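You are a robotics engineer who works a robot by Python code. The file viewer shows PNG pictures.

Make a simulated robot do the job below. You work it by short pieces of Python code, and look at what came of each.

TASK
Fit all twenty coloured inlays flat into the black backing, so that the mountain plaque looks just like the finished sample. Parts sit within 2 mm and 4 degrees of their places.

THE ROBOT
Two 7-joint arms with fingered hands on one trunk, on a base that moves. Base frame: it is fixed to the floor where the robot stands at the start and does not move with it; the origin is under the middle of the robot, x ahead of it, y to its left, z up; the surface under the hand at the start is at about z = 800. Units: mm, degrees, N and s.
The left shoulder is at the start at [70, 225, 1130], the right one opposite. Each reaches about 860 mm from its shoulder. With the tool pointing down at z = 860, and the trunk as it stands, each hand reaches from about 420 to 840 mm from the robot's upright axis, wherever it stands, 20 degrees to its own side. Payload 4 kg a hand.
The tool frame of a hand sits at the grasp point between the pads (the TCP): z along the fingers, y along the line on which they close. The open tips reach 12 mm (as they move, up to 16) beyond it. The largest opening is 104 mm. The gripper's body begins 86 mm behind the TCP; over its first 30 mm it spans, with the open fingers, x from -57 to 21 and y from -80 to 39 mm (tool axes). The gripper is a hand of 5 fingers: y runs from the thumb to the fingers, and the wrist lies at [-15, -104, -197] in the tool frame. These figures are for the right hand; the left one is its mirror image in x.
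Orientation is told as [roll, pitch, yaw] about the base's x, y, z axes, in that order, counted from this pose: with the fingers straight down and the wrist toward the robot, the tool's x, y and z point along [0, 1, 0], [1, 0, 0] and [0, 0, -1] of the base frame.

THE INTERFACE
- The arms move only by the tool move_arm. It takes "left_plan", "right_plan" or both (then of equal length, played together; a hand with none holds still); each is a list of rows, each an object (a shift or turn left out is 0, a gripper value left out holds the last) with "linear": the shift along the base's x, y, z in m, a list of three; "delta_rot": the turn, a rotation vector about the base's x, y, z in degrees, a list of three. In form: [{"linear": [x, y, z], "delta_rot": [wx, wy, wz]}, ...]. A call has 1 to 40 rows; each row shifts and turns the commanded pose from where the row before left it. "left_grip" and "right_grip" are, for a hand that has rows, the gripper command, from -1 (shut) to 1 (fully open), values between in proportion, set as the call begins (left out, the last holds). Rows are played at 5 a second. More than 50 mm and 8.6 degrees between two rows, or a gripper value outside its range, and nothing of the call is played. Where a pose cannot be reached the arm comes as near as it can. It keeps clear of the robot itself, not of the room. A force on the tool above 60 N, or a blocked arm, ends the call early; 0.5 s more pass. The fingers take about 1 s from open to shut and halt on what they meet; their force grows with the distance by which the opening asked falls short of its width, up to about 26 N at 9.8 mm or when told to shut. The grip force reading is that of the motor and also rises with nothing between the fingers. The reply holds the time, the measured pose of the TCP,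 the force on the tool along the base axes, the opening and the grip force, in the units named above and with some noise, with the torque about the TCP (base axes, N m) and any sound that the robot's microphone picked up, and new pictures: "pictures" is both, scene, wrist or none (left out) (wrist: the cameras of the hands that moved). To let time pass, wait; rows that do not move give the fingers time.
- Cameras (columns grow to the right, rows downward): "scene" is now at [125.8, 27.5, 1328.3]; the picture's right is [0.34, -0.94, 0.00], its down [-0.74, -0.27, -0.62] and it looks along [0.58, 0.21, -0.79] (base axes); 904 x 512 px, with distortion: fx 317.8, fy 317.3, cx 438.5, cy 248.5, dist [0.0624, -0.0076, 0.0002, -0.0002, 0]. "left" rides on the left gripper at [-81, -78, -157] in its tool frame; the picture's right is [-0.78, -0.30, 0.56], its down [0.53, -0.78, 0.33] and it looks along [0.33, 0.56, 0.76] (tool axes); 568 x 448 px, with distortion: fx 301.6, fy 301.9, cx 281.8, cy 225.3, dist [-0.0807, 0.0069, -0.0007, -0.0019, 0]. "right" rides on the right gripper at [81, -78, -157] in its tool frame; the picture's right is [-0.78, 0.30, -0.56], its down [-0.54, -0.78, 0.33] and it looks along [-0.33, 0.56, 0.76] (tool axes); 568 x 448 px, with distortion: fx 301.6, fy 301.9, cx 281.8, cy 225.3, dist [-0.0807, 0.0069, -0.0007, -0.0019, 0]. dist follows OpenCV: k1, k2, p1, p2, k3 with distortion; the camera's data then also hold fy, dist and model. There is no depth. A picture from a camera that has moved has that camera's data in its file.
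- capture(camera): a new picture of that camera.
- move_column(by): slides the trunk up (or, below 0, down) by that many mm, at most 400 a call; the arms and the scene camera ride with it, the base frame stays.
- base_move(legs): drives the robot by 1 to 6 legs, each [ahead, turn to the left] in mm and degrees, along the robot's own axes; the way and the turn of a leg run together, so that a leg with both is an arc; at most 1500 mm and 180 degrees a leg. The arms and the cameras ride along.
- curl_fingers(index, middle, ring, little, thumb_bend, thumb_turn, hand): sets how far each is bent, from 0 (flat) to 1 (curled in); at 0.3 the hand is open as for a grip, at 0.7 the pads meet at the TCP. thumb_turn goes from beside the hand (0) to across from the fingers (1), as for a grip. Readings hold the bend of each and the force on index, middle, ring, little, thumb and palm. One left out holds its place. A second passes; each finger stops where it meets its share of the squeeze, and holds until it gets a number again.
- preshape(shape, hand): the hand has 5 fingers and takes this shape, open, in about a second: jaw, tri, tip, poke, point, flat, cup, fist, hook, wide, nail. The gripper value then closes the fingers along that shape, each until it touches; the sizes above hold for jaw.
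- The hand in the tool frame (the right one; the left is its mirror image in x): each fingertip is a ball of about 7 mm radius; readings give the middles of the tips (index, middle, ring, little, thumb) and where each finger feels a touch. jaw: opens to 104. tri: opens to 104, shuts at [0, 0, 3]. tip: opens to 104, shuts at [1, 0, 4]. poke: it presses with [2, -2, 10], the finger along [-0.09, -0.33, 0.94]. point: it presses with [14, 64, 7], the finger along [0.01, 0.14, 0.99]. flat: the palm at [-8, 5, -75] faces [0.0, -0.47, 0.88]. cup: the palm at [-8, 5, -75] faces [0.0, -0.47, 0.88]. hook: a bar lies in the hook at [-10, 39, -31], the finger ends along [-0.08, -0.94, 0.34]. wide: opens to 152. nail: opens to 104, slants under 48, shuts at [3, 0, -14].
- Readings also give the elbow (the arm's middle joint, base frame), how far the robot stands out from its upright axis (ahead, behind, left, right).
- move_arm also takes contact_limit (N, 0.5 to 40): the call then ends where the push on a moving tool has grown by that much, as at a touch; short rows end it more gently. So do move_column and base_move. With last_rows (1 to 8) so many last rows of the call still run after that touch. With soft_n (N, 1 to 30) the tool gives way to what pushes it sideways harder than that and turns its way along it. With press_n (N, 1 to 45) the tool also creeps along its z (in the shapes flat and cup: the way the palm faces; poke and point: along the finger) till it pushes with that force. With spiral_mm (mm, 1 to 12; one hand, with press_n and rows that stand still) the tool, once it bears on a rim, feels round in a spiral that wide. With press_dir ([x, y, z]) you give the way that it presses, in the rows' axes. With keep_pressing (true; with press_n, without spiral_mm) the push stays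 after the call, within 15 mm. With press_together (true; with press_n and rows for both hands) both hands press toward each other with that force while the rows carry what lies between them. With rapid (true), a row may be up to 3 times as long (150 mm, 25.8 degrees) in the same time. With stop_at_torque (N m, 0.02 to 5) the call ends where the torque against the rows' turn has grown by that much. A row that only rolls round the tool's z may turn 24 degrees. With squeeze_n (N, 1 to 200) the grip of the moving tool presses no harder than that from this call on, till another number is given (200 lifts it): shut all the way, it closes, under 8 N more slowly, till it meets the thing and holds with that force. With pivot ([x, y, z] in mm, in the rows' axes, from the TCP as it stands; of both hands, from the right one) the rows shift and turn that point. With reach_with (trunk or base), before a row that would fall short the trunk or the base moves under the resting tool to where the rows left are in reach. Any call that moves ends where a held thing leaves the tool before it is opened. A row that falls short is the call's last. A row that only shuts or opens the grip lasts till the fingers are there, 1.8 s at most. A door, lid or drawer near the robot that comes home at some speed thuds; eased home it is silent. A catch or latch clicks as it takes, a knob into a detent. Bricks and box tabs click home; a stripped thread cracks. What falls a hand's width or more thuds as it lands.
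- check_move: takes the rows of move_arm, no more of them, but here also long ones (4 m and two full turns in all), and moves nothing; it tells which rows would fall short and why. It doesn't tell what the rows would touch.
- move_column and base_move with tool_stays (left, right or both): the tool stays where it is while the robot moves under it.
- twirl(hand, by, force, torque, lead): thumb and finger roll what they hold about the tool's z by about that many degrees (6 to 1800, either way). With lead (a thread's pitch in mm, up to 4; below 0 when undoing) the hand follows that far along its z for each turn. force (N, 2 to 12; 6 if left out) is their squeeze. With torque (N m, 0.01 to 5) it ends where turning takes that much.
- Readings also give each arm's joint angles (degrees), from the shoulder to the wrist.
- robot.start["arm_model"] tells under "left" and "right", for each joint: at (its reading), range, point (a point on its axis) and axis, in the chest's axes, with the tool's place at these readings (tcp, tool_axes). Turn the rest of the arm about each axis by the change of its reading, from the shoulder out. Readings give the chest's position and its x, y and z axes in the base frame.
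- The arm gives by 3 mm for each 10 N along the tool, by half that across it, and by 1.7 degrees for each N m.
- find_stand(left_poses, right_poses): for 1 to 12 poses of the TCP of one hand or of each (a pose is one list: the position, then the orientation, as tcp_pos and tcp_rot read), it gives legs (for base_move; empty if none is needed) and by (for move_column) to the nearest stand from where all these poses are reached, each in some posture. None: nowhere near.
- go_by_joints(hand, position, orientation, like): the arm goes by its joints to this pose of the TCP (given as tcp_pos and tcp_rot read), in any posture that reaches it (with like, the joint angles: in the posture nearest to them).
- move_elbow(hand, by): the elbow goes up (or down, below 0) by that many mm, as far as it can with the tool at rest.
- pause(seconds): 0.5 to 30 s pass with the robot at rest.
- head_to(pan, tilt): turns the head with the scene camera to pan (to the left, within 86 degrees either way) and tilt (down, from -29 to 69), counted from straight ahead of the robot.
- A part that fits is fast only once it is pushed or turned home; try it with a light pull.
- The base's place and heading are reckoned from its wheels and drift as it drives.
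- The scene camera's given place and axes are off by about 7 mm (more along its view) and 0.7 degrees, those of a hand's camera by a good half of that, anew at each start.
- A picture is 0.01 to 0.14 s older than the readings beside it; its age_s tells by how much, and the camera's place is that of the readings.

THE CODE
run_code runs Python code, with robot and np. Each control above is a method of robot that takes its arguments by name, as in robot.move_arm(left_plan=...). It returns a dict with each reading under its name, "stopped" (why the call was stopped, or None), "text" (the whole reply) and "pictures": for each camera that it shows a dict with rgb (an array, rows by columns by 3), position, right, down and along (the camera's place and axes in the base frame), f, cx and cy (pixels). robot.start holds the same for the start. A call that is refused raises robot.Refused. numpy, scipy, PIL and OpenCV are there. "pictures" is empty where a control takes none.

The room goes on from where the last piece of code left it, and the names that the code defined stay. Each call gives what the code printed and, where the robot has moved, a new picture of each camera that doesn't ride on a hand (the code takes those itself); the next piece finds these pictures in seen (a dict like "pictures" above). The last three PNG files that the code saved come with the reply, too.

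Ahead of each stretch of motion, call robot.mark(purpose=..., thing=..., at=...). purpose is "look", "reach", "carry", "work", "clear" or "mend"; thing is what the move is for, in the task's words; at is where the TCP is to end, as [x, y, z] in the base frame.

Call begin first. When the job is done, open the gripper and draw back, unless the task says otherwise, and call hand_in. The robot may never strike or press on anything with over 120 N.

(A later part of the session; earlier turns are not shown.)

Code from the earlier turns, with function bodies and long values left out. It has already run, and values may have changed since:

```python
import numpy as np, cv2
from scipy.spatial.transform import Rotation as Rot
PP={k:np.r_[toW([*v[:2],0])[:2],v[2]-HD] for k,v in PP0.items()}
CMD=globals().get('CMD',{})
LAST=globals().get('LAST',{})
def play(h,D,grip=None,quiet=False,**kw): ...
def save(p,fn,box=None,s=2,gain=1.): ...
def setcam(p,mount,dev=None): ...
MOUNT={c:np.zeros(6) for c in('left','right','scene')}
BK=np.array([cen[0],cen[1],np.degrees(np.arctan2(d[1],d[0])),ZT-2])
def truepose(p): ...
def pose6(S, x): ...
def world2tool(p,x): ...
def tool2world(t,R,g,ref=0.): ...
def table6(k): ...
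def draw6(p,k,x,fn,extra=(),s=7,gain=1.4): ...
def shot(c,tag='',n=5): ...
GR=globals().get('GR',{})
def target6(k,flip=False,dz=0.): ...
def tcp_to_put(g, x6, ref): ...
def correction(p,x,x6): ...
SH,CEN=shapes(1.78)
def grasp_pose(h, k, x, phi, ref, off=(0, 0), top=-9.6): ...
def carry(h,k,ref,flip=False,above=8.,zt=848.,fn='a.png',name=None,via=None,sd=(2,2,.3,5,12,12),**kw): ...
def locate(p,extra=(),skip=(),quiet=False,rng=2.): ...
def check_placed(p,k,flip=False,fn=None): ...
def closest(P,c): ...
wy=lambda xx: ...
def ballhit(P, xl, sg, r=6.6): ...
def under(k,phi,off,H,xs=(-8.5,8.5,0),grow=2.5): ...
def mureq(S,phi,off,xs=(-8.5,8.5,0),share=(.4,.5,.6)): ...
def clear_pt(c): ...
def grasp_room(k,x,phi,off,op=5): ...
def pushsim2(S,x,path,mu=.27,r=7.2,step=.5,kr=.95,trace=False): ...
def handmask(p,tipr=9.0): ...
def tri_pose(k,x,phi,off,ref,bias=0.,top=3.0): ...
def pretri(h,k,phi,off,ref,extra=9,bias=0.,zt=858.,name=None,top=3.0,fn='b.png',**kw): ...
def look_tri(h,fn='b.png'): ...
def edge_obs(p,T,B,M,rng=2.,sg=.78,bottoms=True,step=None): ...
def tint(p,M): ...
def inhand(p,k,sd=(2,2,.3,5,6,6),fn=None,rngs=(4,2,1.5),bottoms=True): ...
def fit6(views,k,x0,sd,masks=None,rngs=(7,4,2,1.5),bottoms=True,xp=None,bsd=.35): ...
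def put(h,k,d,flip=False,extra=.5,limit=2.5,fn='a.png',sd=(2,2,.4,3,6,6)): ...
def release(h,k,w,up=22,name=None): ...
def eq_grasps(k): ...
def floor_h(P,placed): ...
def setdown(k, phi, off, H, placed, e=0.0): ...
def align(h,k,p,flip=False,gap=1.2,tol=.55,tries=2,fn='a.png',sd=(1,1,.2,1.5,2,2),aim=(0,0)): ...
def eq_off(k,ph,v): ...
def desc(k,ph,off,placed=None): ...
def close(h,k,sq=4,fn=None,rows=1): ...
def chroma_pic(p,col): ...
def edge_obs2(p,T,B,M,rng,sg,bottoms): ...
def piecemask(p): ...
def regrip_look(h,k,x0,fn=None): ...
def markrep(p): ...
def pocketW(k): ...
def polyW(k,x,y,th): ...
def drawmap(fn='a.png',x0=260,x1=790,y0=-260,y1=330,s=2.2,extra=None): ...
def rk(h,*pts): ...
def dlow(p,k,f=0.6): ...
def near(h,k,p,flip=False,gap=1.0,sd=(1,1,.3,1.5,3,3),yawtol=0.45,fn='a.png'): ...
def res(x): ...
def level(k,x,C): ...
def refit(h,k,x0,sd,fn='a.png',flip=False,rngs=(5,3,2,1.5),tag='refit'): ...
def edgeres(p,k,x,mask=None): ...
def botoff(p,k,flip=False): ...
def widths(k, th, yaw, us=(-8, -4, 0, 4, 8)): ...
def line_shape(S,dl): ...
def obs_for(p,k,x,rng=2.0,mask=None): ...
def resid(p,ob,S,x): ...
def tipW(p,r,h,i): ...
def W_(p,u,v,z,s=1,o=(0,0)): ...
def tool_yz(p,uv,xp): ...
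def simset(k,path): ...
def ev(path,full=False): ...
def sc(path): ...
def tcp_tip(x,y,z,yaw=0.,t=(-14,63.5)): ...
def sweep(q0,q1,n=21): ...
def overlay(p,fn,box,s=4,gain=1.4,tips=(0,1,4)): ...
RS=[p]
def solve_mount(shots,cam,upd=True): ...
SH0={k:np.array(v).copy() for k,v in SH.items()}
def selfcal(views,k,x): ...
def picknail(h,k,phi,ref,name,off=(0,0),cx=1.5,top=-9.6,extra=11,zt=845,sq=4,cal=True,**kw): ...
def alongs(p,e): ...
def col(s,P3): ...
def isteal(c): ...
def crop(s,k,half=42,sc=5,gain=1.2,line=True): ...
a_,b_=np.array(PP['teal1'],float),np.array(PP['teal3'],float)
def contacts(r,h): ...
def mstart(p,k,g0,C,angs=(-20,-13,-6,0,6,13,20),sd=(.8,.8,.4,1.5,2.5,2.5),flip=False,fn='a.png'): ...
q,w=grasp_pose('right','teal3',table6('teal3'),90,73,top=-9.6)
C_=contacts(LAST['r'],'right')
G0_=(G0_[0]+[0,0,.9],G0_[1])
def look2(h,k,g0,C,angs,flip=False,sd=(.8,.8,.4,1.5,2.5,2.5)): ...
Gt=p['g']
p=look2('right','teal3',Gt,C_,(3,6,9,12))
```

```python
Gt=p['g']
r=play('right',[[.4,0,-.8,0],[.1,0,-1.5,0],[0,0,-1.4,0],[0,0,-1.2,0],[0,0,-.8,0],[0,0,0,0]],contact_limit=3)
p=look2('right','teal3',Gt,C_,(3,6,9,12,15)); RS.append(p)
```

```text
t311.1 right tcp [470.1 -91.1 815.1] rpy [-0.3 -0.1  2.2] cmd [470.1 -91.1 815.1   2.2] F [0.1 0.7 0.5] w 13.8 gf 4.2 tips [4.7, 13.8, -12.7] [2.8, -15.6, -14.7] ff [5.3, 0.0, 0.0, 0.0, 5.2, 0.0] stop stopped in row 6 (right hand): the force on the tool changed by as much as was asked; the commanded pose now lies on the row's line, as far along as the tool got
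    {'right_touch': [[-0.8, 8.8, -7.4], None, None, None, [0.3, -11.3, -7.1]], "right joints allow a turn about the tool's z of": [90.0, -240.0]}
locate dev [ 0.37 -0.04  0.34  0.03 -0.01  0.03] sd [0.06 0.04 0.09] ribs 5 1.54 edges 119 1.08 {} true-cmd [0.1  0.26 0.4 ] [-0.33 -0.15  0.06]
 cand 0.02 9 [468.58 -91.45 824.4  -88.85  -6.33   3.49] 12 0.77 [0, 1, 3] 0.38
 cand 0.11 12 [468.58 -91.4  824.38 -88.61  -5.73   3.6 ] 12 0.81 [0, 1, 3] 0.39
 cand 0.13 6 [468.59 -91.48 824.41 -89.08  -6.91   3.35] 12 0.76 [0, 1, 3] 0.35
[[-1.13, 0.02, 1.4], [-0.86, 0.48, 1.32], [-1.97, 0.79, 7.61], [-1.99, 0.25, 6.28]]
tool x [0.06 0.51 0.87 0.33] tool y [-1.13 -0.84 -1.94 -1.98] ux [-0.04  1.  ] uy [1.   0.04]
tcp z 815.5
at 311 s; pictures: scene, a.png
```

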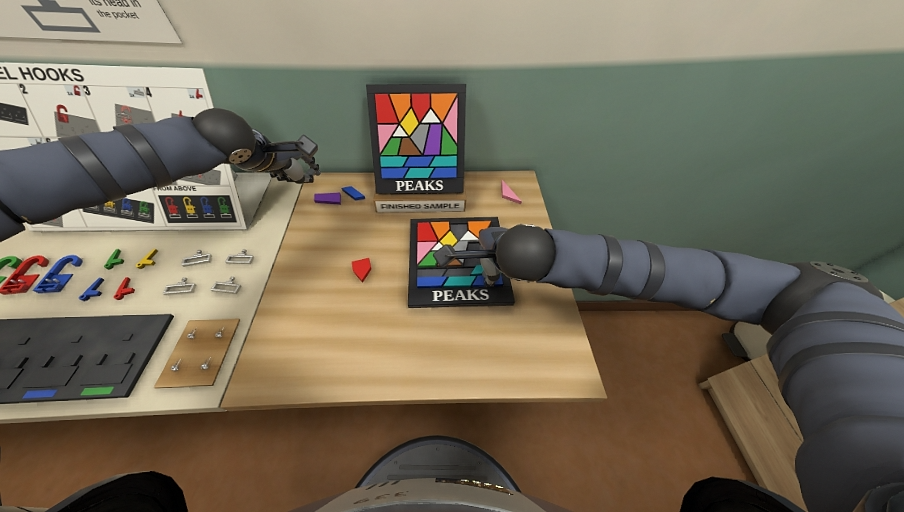

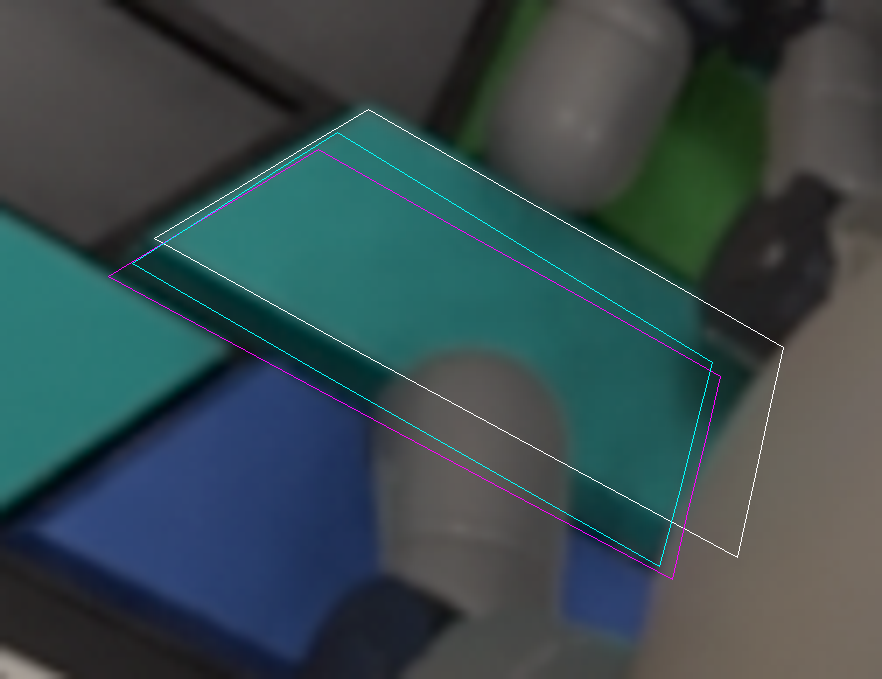

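```python
Gt=p['g']
r=play('right',[[.7,0,.2,0],[.7,0,0,0],[0,0,-.8,0],[0,0,-.7,0],[0,0,0,0]],contact_limit=3)
p=look2('right','teal3',Gt,C_,(-3,0,3,6),sd=(.8,.8,.4,1.5,2.5,3)); RS.append(p)
```

```text
t312.3 right tcp [470.9 -90.  815.9] rpy [-0.3 -0.1  2.2] cmd [471.5 -91.1 813.8   2.2] F [-0.  -0.9  0.1] w 13.8 gf 4.3 tips [3.6, 12.5, -13.9] [2.8, -15.6, -14.7] ff [4.4, 0.0, 0.0, 0.0, 4.8, 0.0] stop None
    {'right_touch': [[-0.4, 9.1, -8.1], None, None, None, [-0.5, -12.2, -7.4]], "right joints allow a turn about the tool's z of": [90.0, -240.0]}
locate dev [ 0.08 -0.32 -0.32  0.04 -0.03  0.06] sd [0.07 0.04 0.09] ribs 5 1.71 edges 117 1.02 {} true-cmd [-0.42  0.97  1.52] [-0.37 -0.17  0.05]
 cand -0.0 0 [469.26 -91.11 824.41 -86.91  -5.98   3.7 ] 10 0.61 [0, 1, 3] 0.51
 cand 0.05 3 [469.23 -91.02 824.4  -86.65  -5.28   3.69] 10 0.6 [0, 1, 3] 0.49
 cand 0.19 -3 [469.28 -91.17 824.41 -87.17  -6.65   3.64] 10 0.67 [0, 1, 3] 0.51
[[-1.15, 0.76, 1.51], [-1.28, 0.54, 1.67], [-0.44, 0.87, 7.47], [-0.5, 1.03, 6.0]]
tool x [0.81 0.59 0.89 1.05] tool y [-1.12 -1.26 -0.41 -0.46] ux [-0.04  1.  ] uy [1.   0.04]
tcp z 815.32
at 312 s; pictures: scene, a.png
```

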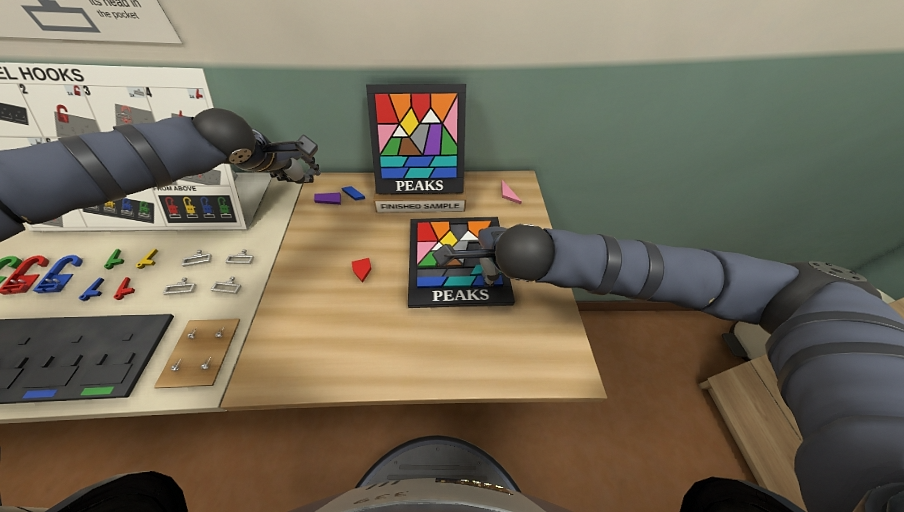

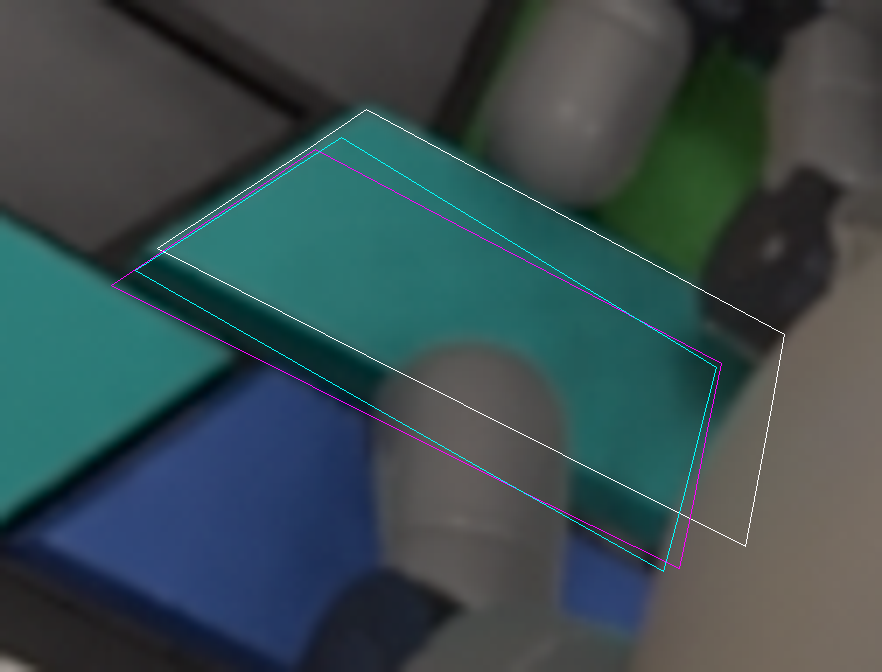

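```python
Gt=p['g']
r=play('right',[[.1,-.3,-.8,0],[0,-.1,-.7,0],[0,0,0,0]],contact_limit=3)
p=look2('right','teal3',Gt,C_,(-3,0,3,6),sd=(.8,.8,.4,1.5,2.5,3)); RS.append(p)
```

```text
t313.1 right tcp [470.9 -91.1 813.3] rpy [-0.3 -0.1  2.2] cmd [471.6 -91.5 812.3   2.2] F [-0.7  0.4  1.3] w 13.9 gf 3.9 tips [3.6, 12.5, -13.9] [4.5, -17.1, -14.7] ff [5.2, 0.2, 0.0, 0.1, 5.0, 0.0] stop None
    {'right_touch': [[1.3, 10.5, -8.0], None, None, None, [1.4, -12.0, -7.1]], "right joints allow a turn about the tool's z of": [90.0, -240.0]}
locate dev [ 0.45 -0.71  0.45 -0.01 -0.05  0.05] sd [0.07 0.04 0.09] ribs 5 1.55 edges 115 0.98 {} true-cmd [-0.32  0.23  1.53] [-0.35 -0.19  0.07]
 cand 0.22 0 [469.29 -92.07 823.1  -87.98  -4.06   3.99] 11 0.87 [0, 1, 3] 0.58
 cand 0.25 3 [469.28 -92.   823.08 -87.75  -3.49   4.07] 11 0.91 [0, 1, 3] 0.58
 cand 0.3 6 [469.26 -91.86 823.04 -86.88  -1.59   4.2 ] 11 0.93 [0, 1, 3] 0.55
[[-0.79, 0.02, 0.77], [-0.69, 0.2, 1.38], [-0.97, 0.32, 5.31], [-1.02, 0.12, 3.82]]
tool x [0.05 0.22 0.36 0.16] tool y [-0.79 -0.68 -0.96 -1.01] ux [-0.04  1.  ] uy [1.   0.04]
tcp z 813.83
at 313 s; pictures: scene, a.png
```

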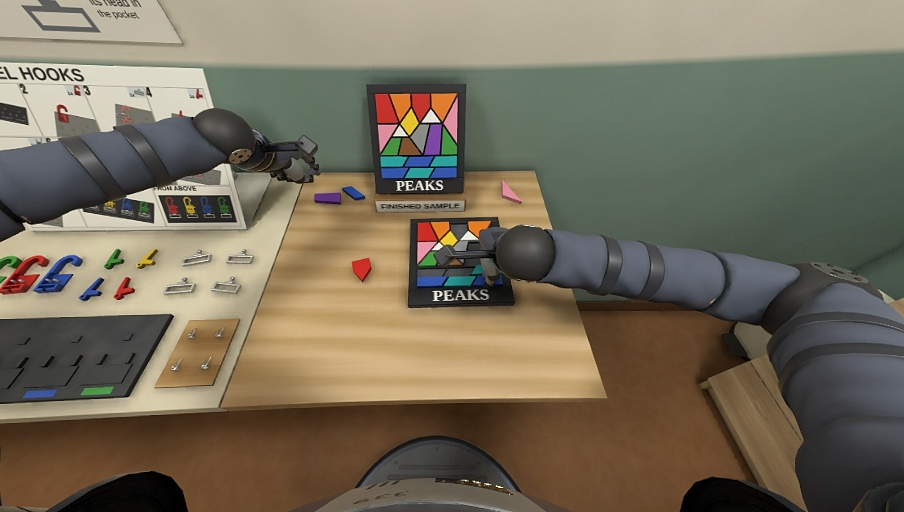

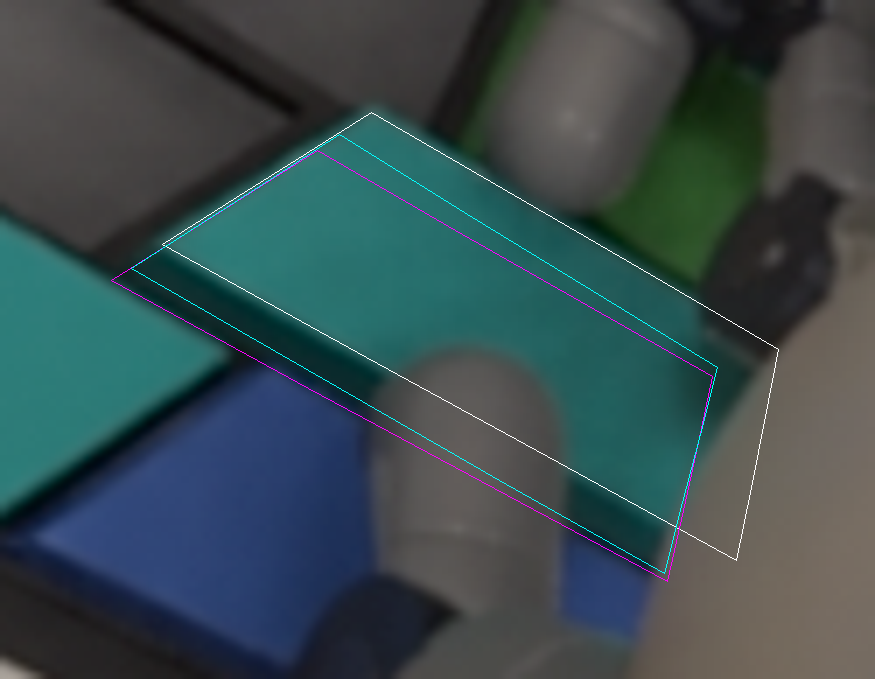

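```python
r=release('right','teal3',27,up=30,name='right teal'); p=shot('right','after teal3'); print(check_placed(p,'teal3',fn='a.png')); RS.append(p)
save(p,'b.png',(150,180,380,380),4.5,1.5)
```

```text
locate dev [ 0.39 -0.22  0.05  0.03  0.01  0.04] sd [0.06 0.05 0.1 ] ribs 5 1.4 edges 130 1.11 {} true-cmd [-1.54  0.82  0.68] [-0.42 -0.13  0.04]
placed teal3 flat fit [-0.04 -0.14 -0.86] 15 0.47 [0, 1, 2, 3] free [-0.17 -0.01  0.31 -0.83  0.02  0.34] 0.45 [0.4  0.42 0.95 0.37 0.81 2.79]
(array([469.41772118, -93.08560388, 820.31049355, -88.41599102,  -0.00118952,   0.00027492]), array([469.292124  , -92.9555868 , 820.61572044, -88.38088675,   0.01706645,   0.33922978]))
at 315 s; pictures: scene, a.png, b.png
```

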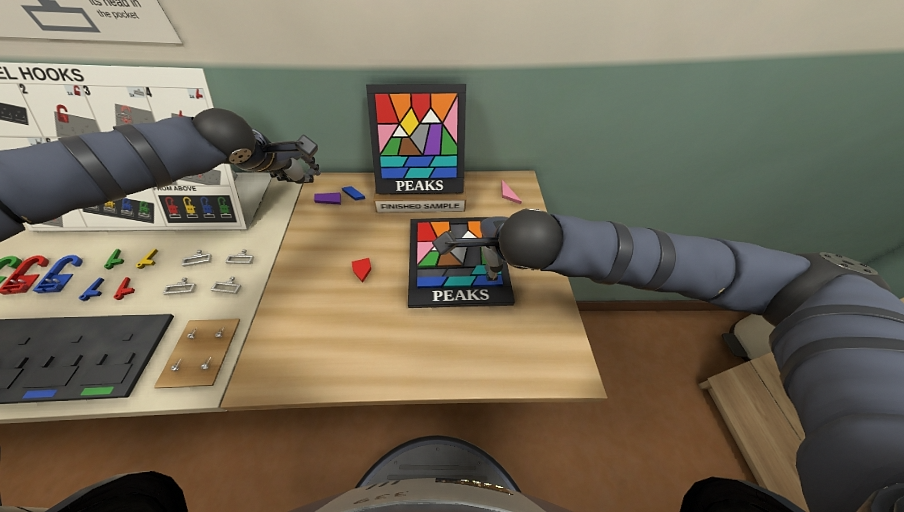

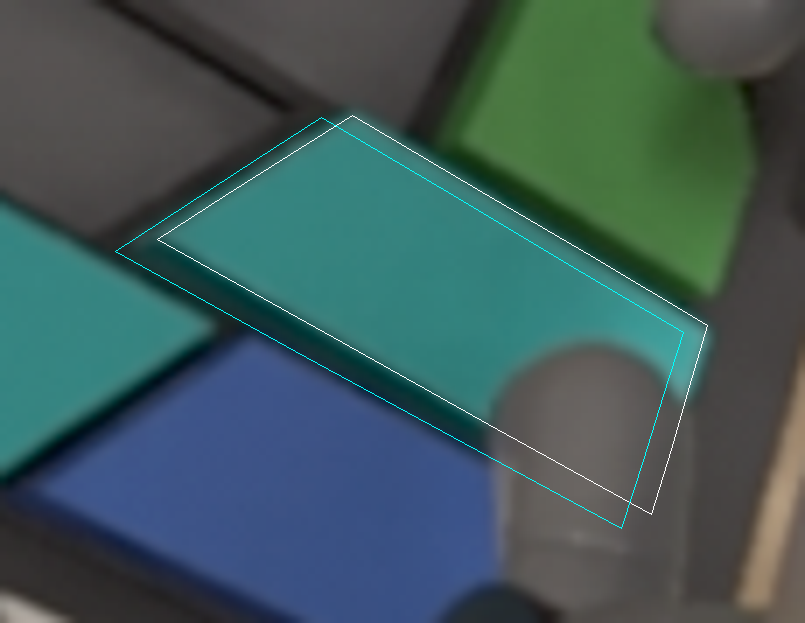

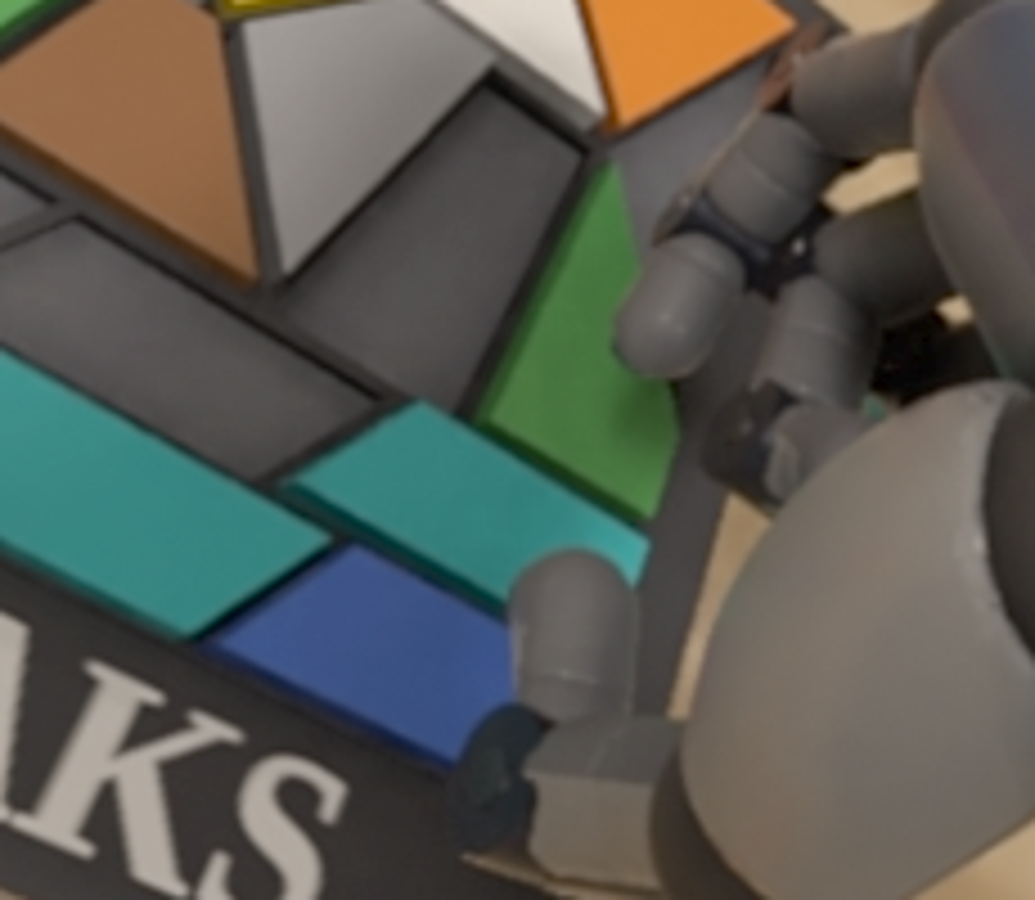

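```python
SH['teal1']=-np.roll(np.array(SH['teal3']),2,0); print(np.round(SH['teal1']-SH0['teal1'],2).tolist())
q,w=grasp_pose('right','teal1',table6('teal1'),90,110,top=-9.6); print(q,w)
p=picknail('right','teal1',90,110,'left teal',cx=2.8,extra=10,zt=846,top=-9.4); RS.append(p); G0_=GR['right']
```

```text
[[0.02, 0.08], [0.28, -0.13], [-0.28, 0.12], [0.05, -0.06]]
[ 528.60392655 -184.5176623   800.41081477  109.67264229] 20.34144541547799
t319.1 right tcp [ 527.7 -184.5  813. ] rpy [ -0.3  -0.4 109.7] cmd [ 527.1 -185.1  813.   109.7] F [-0.7 -0.4 -0.8] w 31.0 gf 0.1 tips [1.9, 23.4, -14.4] [2.0, -22.2, -14.7] ff [0.1, 0.0, 0.0, 0.1, 0.1, 0.1] stop None
    {"right joints allow a turn about the tool's z of": [220.0, -110.0]}
locate dev [ 0.26 -0.35 -0.4   0.03 -0.02  0.03] sd [0.12 0.29 0.25] ribs 2 0.88 edges 35 0.61 {} true-cmd [ 0.43  0.55 -0.07] [-0.38 -0.51  0.03]
pick teal1 [ 0.2   0.25 -0.33] {'n': 20, 'rms': 0.93, 'sd': array([0.08, 0.07, 0.05, 0.21, 0.05, 0.05]), 'edges': [0, 1, 2, 3], 'bias': -0.07}
to go [ -0.23  -0.28 -12.32  -0.36] width 20.3
selfcal teal1 [[-0.06, -0.33], [0.18, 0.27], [-0.17, -0.06], [-0.03, 0.04]] 18.3 11.9
t320.4 right tcp [ 525.6 -186.1  799.4] rpy [ -0.3  -0.4 109.7] cmd [ 526.9 -185.3  800.   109.7] F [-0.1  0.6 -0.4] w 31.0 gf 0.1 tips [1.9, 23.4, -14.4] [2.0, -22.2, -14.7] ff [0.1, 0.1, 0.1, 0.0, 0.0, 0.1] stop None
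    {"right joints allow a turn about the tool's z of": [220.0, -110.0]}
t321.7 right tcp [ 525.9 -186.2  799.8] rpy [ -0.4  -0.4 109.8] cmd [ 526.9 -185.3  800.   109.7] F [-0.2 -1.3  2.3] w 15.6 gf 4.4 tips [2.4, 13.4, -12.8] [2.8, -16.7, -14.3] ff [4.0, 0.0, 0.1, 0.1, 5.1, 0.0] stop None
    {'right_mean force': [-0.06, -0.05, 0.56], 'right_touch': [[-0.1, 9.2, -9.4], None, None, None, [0.0, -11.3, -7.5]], "right joints allow a turn about the tool's z of": [220.0, -110.0]}
[[2.4, 13.4, -12.8], [-9.0, -3.1, -50.2]]
locate dev [ 0.99  0.11 -0.12  0.05  0.01 -0.07] sd [0.12 0.3  0.23] ribs 2 0.55 edges 29 0.61 {} true-cmd [ 0.14 -0.36  0.1 ] [-0.37 -0.51  0.  ]
gripped teal1 [ 0.25 -1.16 -0.    0.21 -0.    0.01] {'n': 6, 'rms': 0.13, 'sd': array([0.3 , 0.37, 0.05, 0.47, 0.4 , 0.4 ]), 'edges': [2, 3], 'bias': 0.01} in tool [-3.28 -1.73 -9.93]
at 322 s; pictures: scene, c.png, b.png
```

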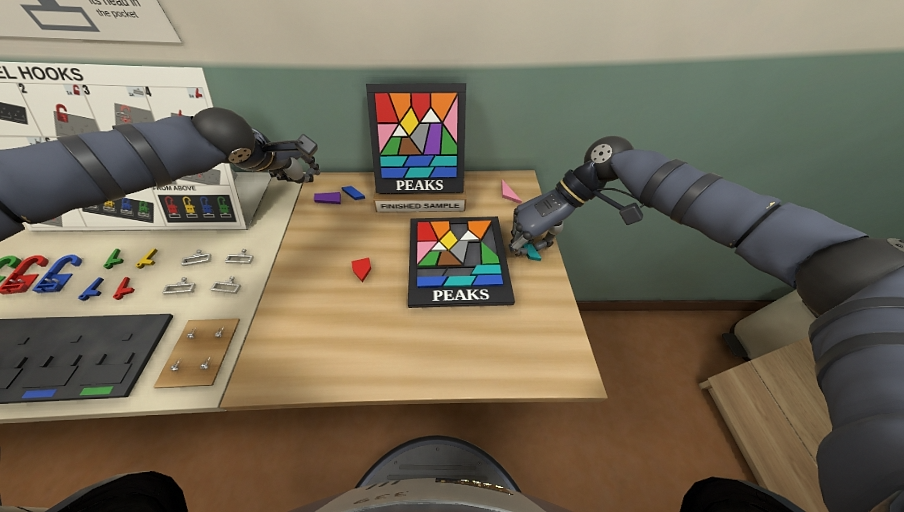

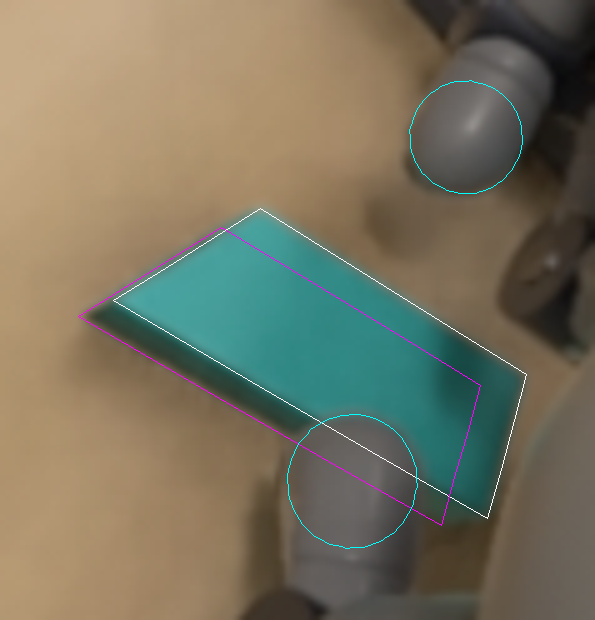

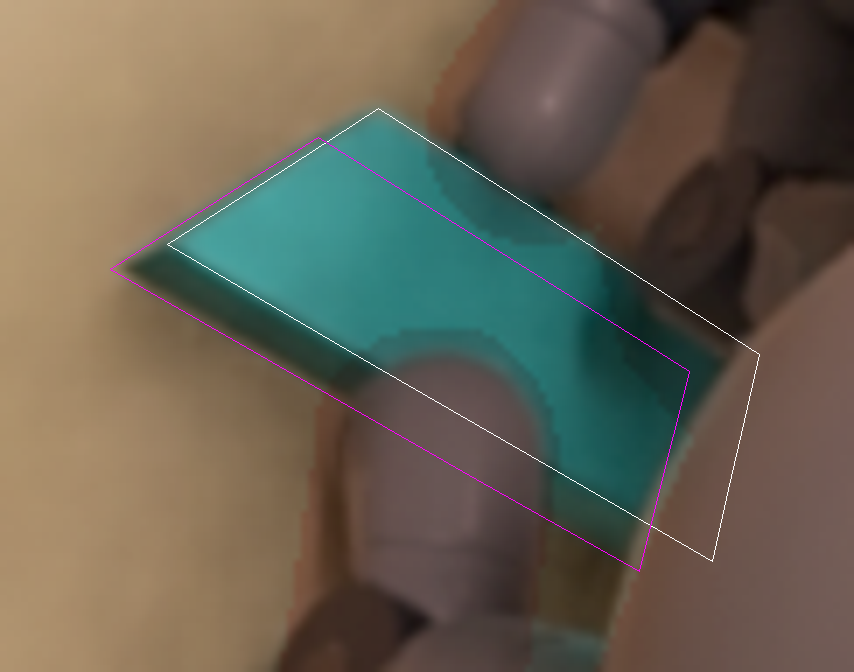

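```python
q=tcp_to_put(GR['right'],target6('teal1'),182.5); print(q)
assert abs(q[3]-182.5)<5
p=carry('right','teal1',182.5,zt=846,above=13,name='left teal',sd=(1.2,1.2,.8,2,8,8)); RS.append(p)
C_=contacts(LAST['r'],'right'); C_[:,0]=C_[:,0].mean(); C_[:,2]=-7.5; print(C_)
G0_=(G0_[0]+[0,0,1.1],G0_[1])
p=mstart(p,'teal1',G0_,C_); GR['right']=p['g']
```

```text
[463.9515002   14.2257553  810.38349643 182.56476257]
t325.3 right tcp [462.7  14.7 823.6] rpy [  -0.2   -0.3 -177.7] cmd [464.   14.2 823.7 182.6] F [ 1.1  0.4 -0.1] w 14.4 gf 3.4 tips [3.6, 14.7, -12.5] [2.7, -15.2, -15.2] ff [6.1, 0.1, 0.0, 0.1, 6.0, 0.1] stop None
    {'right_touch': [[-1.6, 9.9, -6.8], None, None, None, [-0.5, -10.6, -6.7]], "right joints allow a turn about the tool's z of": [270.0, -60.0]}
locate dev [ 1.03 -0.37  0.02  0.02 -0.06  0.1 ] sd [0.04 0.03 0.08] ribs 1 0.79 edges 98 1.12 {} true-cmd [0.14 0.53 0.3 ] [-0.27 -0.31 -0.12]
held [465.02  17.57 833.37 -87.32   6.07   0.36] change [-0.7  -0.49 -0.24  0.36  6.17  0.57] {'n': 9, 'rms': 0.26, 'sd': array([0.38, 0.41, 0.69, 0.62, 1.94, 1.31]), 'edges': [1, 2, 3], 'bias': -0.24}
to go [  0.5    0.01 -13.06  -0.24] in tool [-2.81 -1.   -9.39]
[[ -1.05   9.9   -7.5 ]
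 [ -1.05 -10.6   -7.5 ]]
 cand -0.33 -6 [464.87  17.73 833.07 -87.38   6.17   0.23] 9 0.26 [1, 2, 3] -0.19
 cand -0.04 0 [465.    17.59 832.77 -86.69   2.85   0.48] 10 0.5 [1, 2, 3] -0.23
 cand 0.1 -13 [464.87  17.89 833.38 -88.17   8.81   0.12] 10 0.54 [1, 2, 3] -0.16
[[-0.77, 1.1, 15.61], [-0.77, 1.05, 15.54], [-0.65, 1.31, 10.74], [-0.62, 1.45, 9.42]]
tool x [-1.14 -1.08 -1.34 -1.47] tool y [0.73 0.72 0.59 0.55] ux [ 0.04 -1.  ] uy [-1.   -0.04]
at 325 s; pictures: scene, a.png
```

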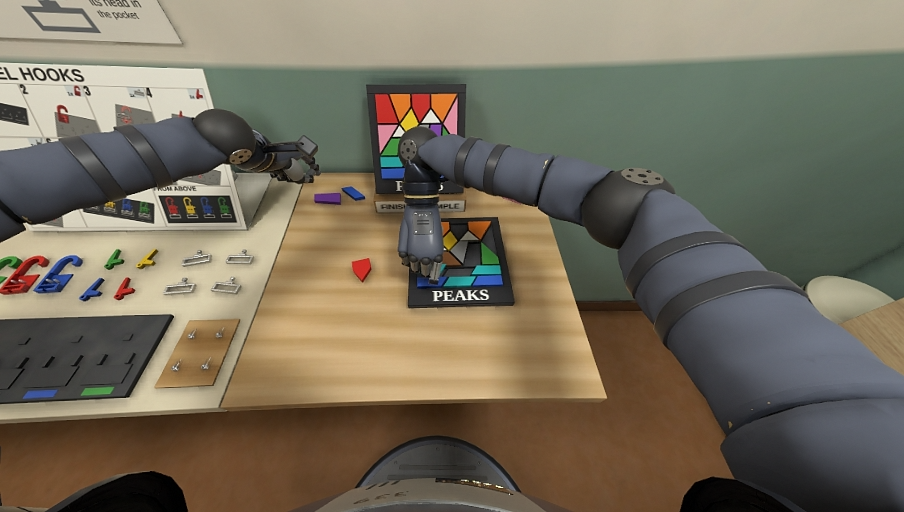

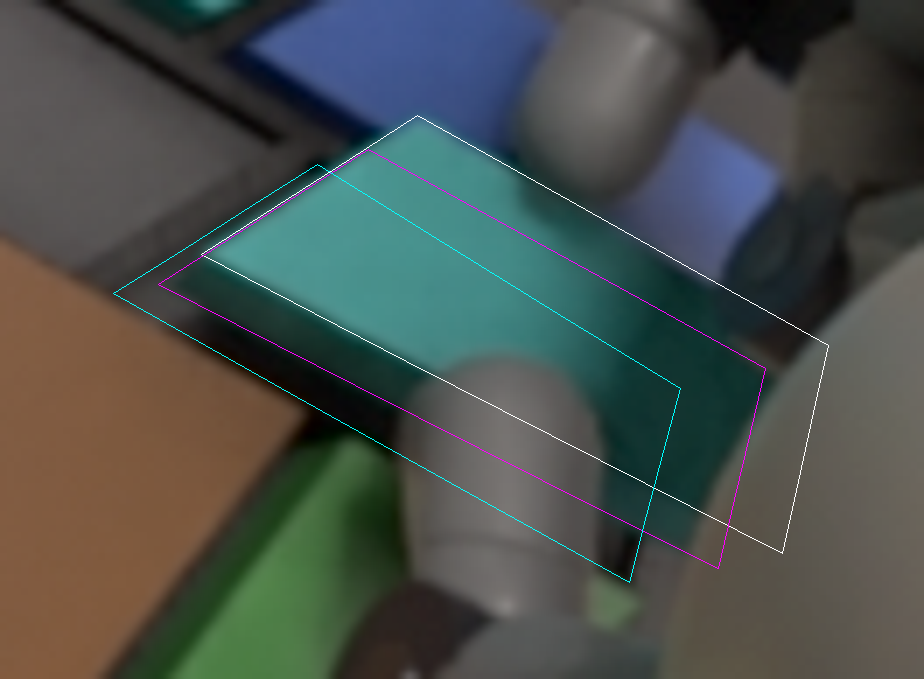

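```python
Gt=p['g']
r=play('right',[[.5,-.3,-1.6,0],[.2,-.1,-1.6,0],[0,0,-1.4,0],[0,0,0,0]],contact_limit=2.5)
p=look2('right','teal1',Gt,C_,(-4,0,4)); RS.append(p)
```

```text
t326.3 right tcp [464.8  13.5 818.8] rpy [  -0.2   -0.3 -177.7] cmd [464.7  13.8 819.1 182.6] F [ 0.6 -0.3 -0.8] w 14.4 gf 3.8 tips [3.6, 14.7, -12.5] [2.7, -15.2, -15.2] ff [6.0, 0.0, 0.0, 0.1, 6.0, 0.0] stop None
    {'right_touch': [[-1.1, 10.1, -7.2], None, None, None, [-0.4, -11.2, -7.1]], "right joints allow a turn about the tool's z of": [270.0, -60.0]}
locate dev [-0.35  0.12 -0.26  0.   -0.08  0.06] sd [0.04 0.03 0.08] ribs 1 0.9 edges 96 1.15 {} true-cmd [-0.44  0.13 -0.54] [-0.26 -0.32 -0.13]
 cand -0.35 0 [464.99  16.98 827.62 -87.11   5.77  -0.55] 7 0.22 [1, 2, 3] -0.11
 cand -0.24 4 [465.22  16.93 827.44 -86.95   3.46  -0.52] 6 0.18 [1, 2, 3] -0.08
 cand -0.05 -4 [464.92  17.05 827.77 -87.41   7.32  -0.31] 7 0.4 [1, 2, 3] -0.13
[[-0.66, 0.34, 10.09], [-0.65, 0.2, 9.75], [-0.29, 0.44, 5.29], [-0.19, 0.65, 4.34]]
tool x [-0.37 -0.23 -0.45 -0.66] tool y [0.65 0.64 0.27 0.16] ux [ 0.04 -1.  ] uy [-1.   -0.04]
tcp z 818.54
at 326 s; pictures: scene, a.png
```

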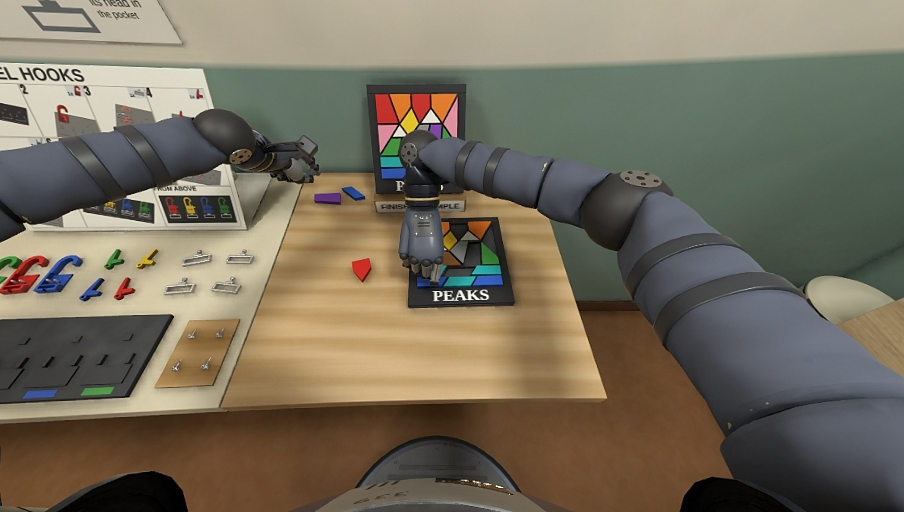

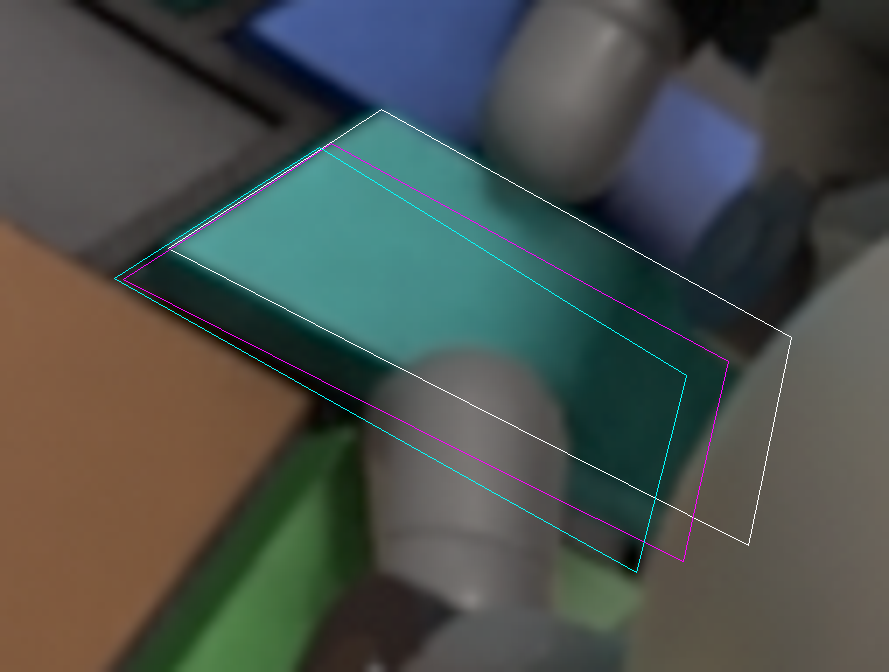

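```python
Gt=p['g']
r=play('right',[[.3,0,-1.2,0],[.05,0,-1.4,0],[0,0,-1.2,0],[0,0,-1.0,0],[0,0,0,0]],contact_limit=2.5)
CMD['right'][3]%=360
p=look2('right','teal1',Gt,C_,(-4,0,4,8)); RS.append(p)
```

```text
t327.5 right tcp [463.9  13.9 813.6] rpy [  -0.2   -0.3 -177.7] cmd [465.   13.8 814.3 182.6] F [-0.3  0.5  1. ] w 14.3 gf 4.0 tips [3.2, 14.6, -13.3] [1.6, -17.4, -13.8] ff [6.5, 0.1, 0.0, 0.0, 5.2, 0.1] stop None
    {'right_touch': [[-0.2, 10.7, -7.1], None, None, None, [-1.0, -11.1, -7.0]], "right joints allow a turn about the tool's z of": [270.0, -60.0]}
locate dev [ 0.64 -0.67  0.73  0.01 -0.07  0.1 ] sd [0.04 0.03 0.07] ribs 1 0.72 edges 92 1.13 {} true-cmd [-0.67 -0.35  0.08] [-0.24 -0.29 -0.12]
 cand 0.26 0 [465.46  17.07 823.35 -86.64   5.29   3.16] 9 0.67 [1, 2, 3] -0.14
 cand 0.53 4 [465.55  16.8  823.13 -86.43   3.19   4.3 ] 11 0.85 [1, 2, 3] -0.18
 cand 0.59 -4 [465.49  17.06 823.51 -86.83   6.1    2.54] 10 0.86 [1, 2, 3] -0.09
[[-0.99, 0.46, 5.1], [-0.94, 0.1, 6.04], [-0.35, 0.33, 1.79], [-0.22, 0.76, -0.4]]
tool x [-0.5  -0.14 -0.34 -0.77] tool y [0.97 0.93 0.33 0.19] ux [ 0.04 -1.  ] uy [-1.   -0.04]
tcp z 814.37
at 328 s; pictures: scene, a.png
```

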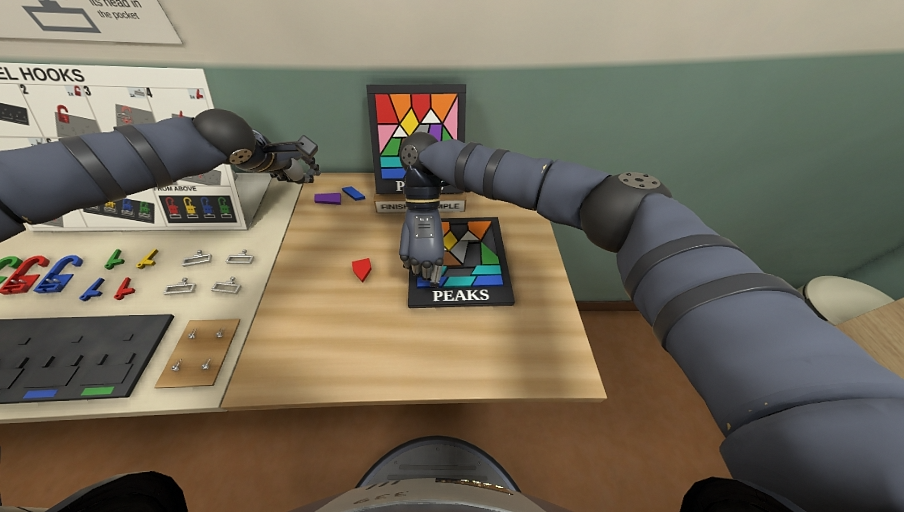

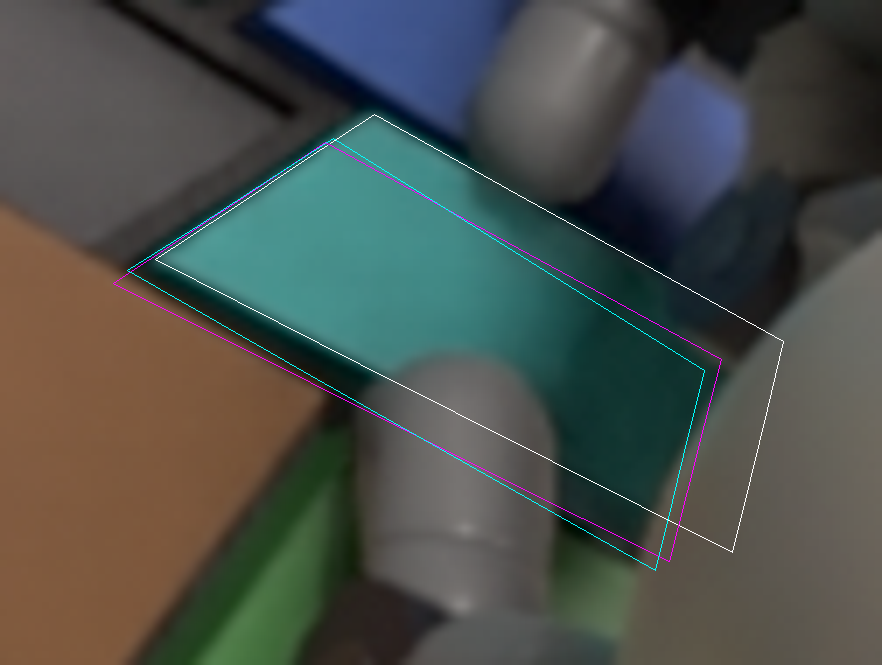

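```python
Gt=p['g']
r=play('right',[[.45,-.35,-.2,0],[0,0,0,0]],contact_limit=3); CMD['right'][3]%=360
p=look2('right','teal1',Gt,C_,(-3,0,3)); e=np.array(pose6(SH['teal1'],p['x']))[1]-np.array(pose6(SH['teal1'],target6('teal1')))[1]
if np.abs(e[:2,:2]).max()<0.95:
    r=release('right','teal1',27,up=30,name='left teal'); p=shot('right','after teal1'); print(check_placed(p,'teal1',fn='b.png')); RS.append(p)
```

```text
t328.1 right tcp [464.4  14.1 813.7] rpy [  -0.2   -0.3 -177.6] cmd [465.5  13.5 814.1 182.6] F [-1.8 -1.2  0.8] w 14.3 gf 4.0 tips [3.2, 14.6, -13.3] [1.6, -17.4, -13.8] ff [6.0, 0.1, 0.0, 0.0, 3.3, 0.0] stop None
    {'right_touch': [[-0.1, 9.9, -7.3], None, None, None, [-1.0, -11.4, -7.0]], "right joints allow a turn about the tool's z of": [270.0, -60.0]}
locate dev [ 0.28 -0.66  0.41 -0.02 -0.06  0.05] sd [0.04 0.03 0.07] ribs 1 0.71 edges 92 1.11 {} true-cmd [-0.63  0.21  0.36] [-0.26 -0.31 -0.1 ]
 cand 0.24 0 [465.88  17.05 823.28 -87.42   5.45   6.81] 11 0.81 [1, 2, 3] -0.29
 cand 0.32 3 [465.8   16.9  823.14 -86.83   3.69   6.64] 11 0.85 [1, 2, 3] -0.22
 cand 0.44 -3 [465.97  17.21 823.42 -87.96   6.75   6.98] 10 0.83 [1, 2, 3] -0.31
[[-0.81, 0.37, 4.59], [-0.67, 0.22, 6.82], [-0.83, 0.43, 2.37], [-1.02, 0.65, -1.2]]
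tool x [-0.4  -0.24 -0.47 -0.7 ] tool y [0.79 0.66 0.81 0.99] ux [ 0.04 -1.  ] uy [-1.   -0.04]
tcp z 814.45
locate dev [-0.14 -0.58 -0.5   0.07 -0.04  0.05] sd [0.05 0.05 0.08] ribs 0  edges 108 1.09 {} true-cmd [-0.34 -0.24 -0.18] [-0.35 -0.27 -0.15]
placed teal1 flat fit [-0.09  0.47 -0.03] 10 0.26 [0, 1, 2, 3] free [-0.22  0.3   0.01  0.35  0.82  1.7 ] 0.16 [0.48 0.44 0.96 0.84 1.08 3.16]
(array([465.43687285,  18.04825443, 820.31008552, -87.58661185,   0.00122893,   0.00023499]), array([465.30670889,  17.87833207, 820.32332728, -87.20756534,   0.82371047,   1.69732529]))
at 330 s; pictures: scene, a.png, b.png
```

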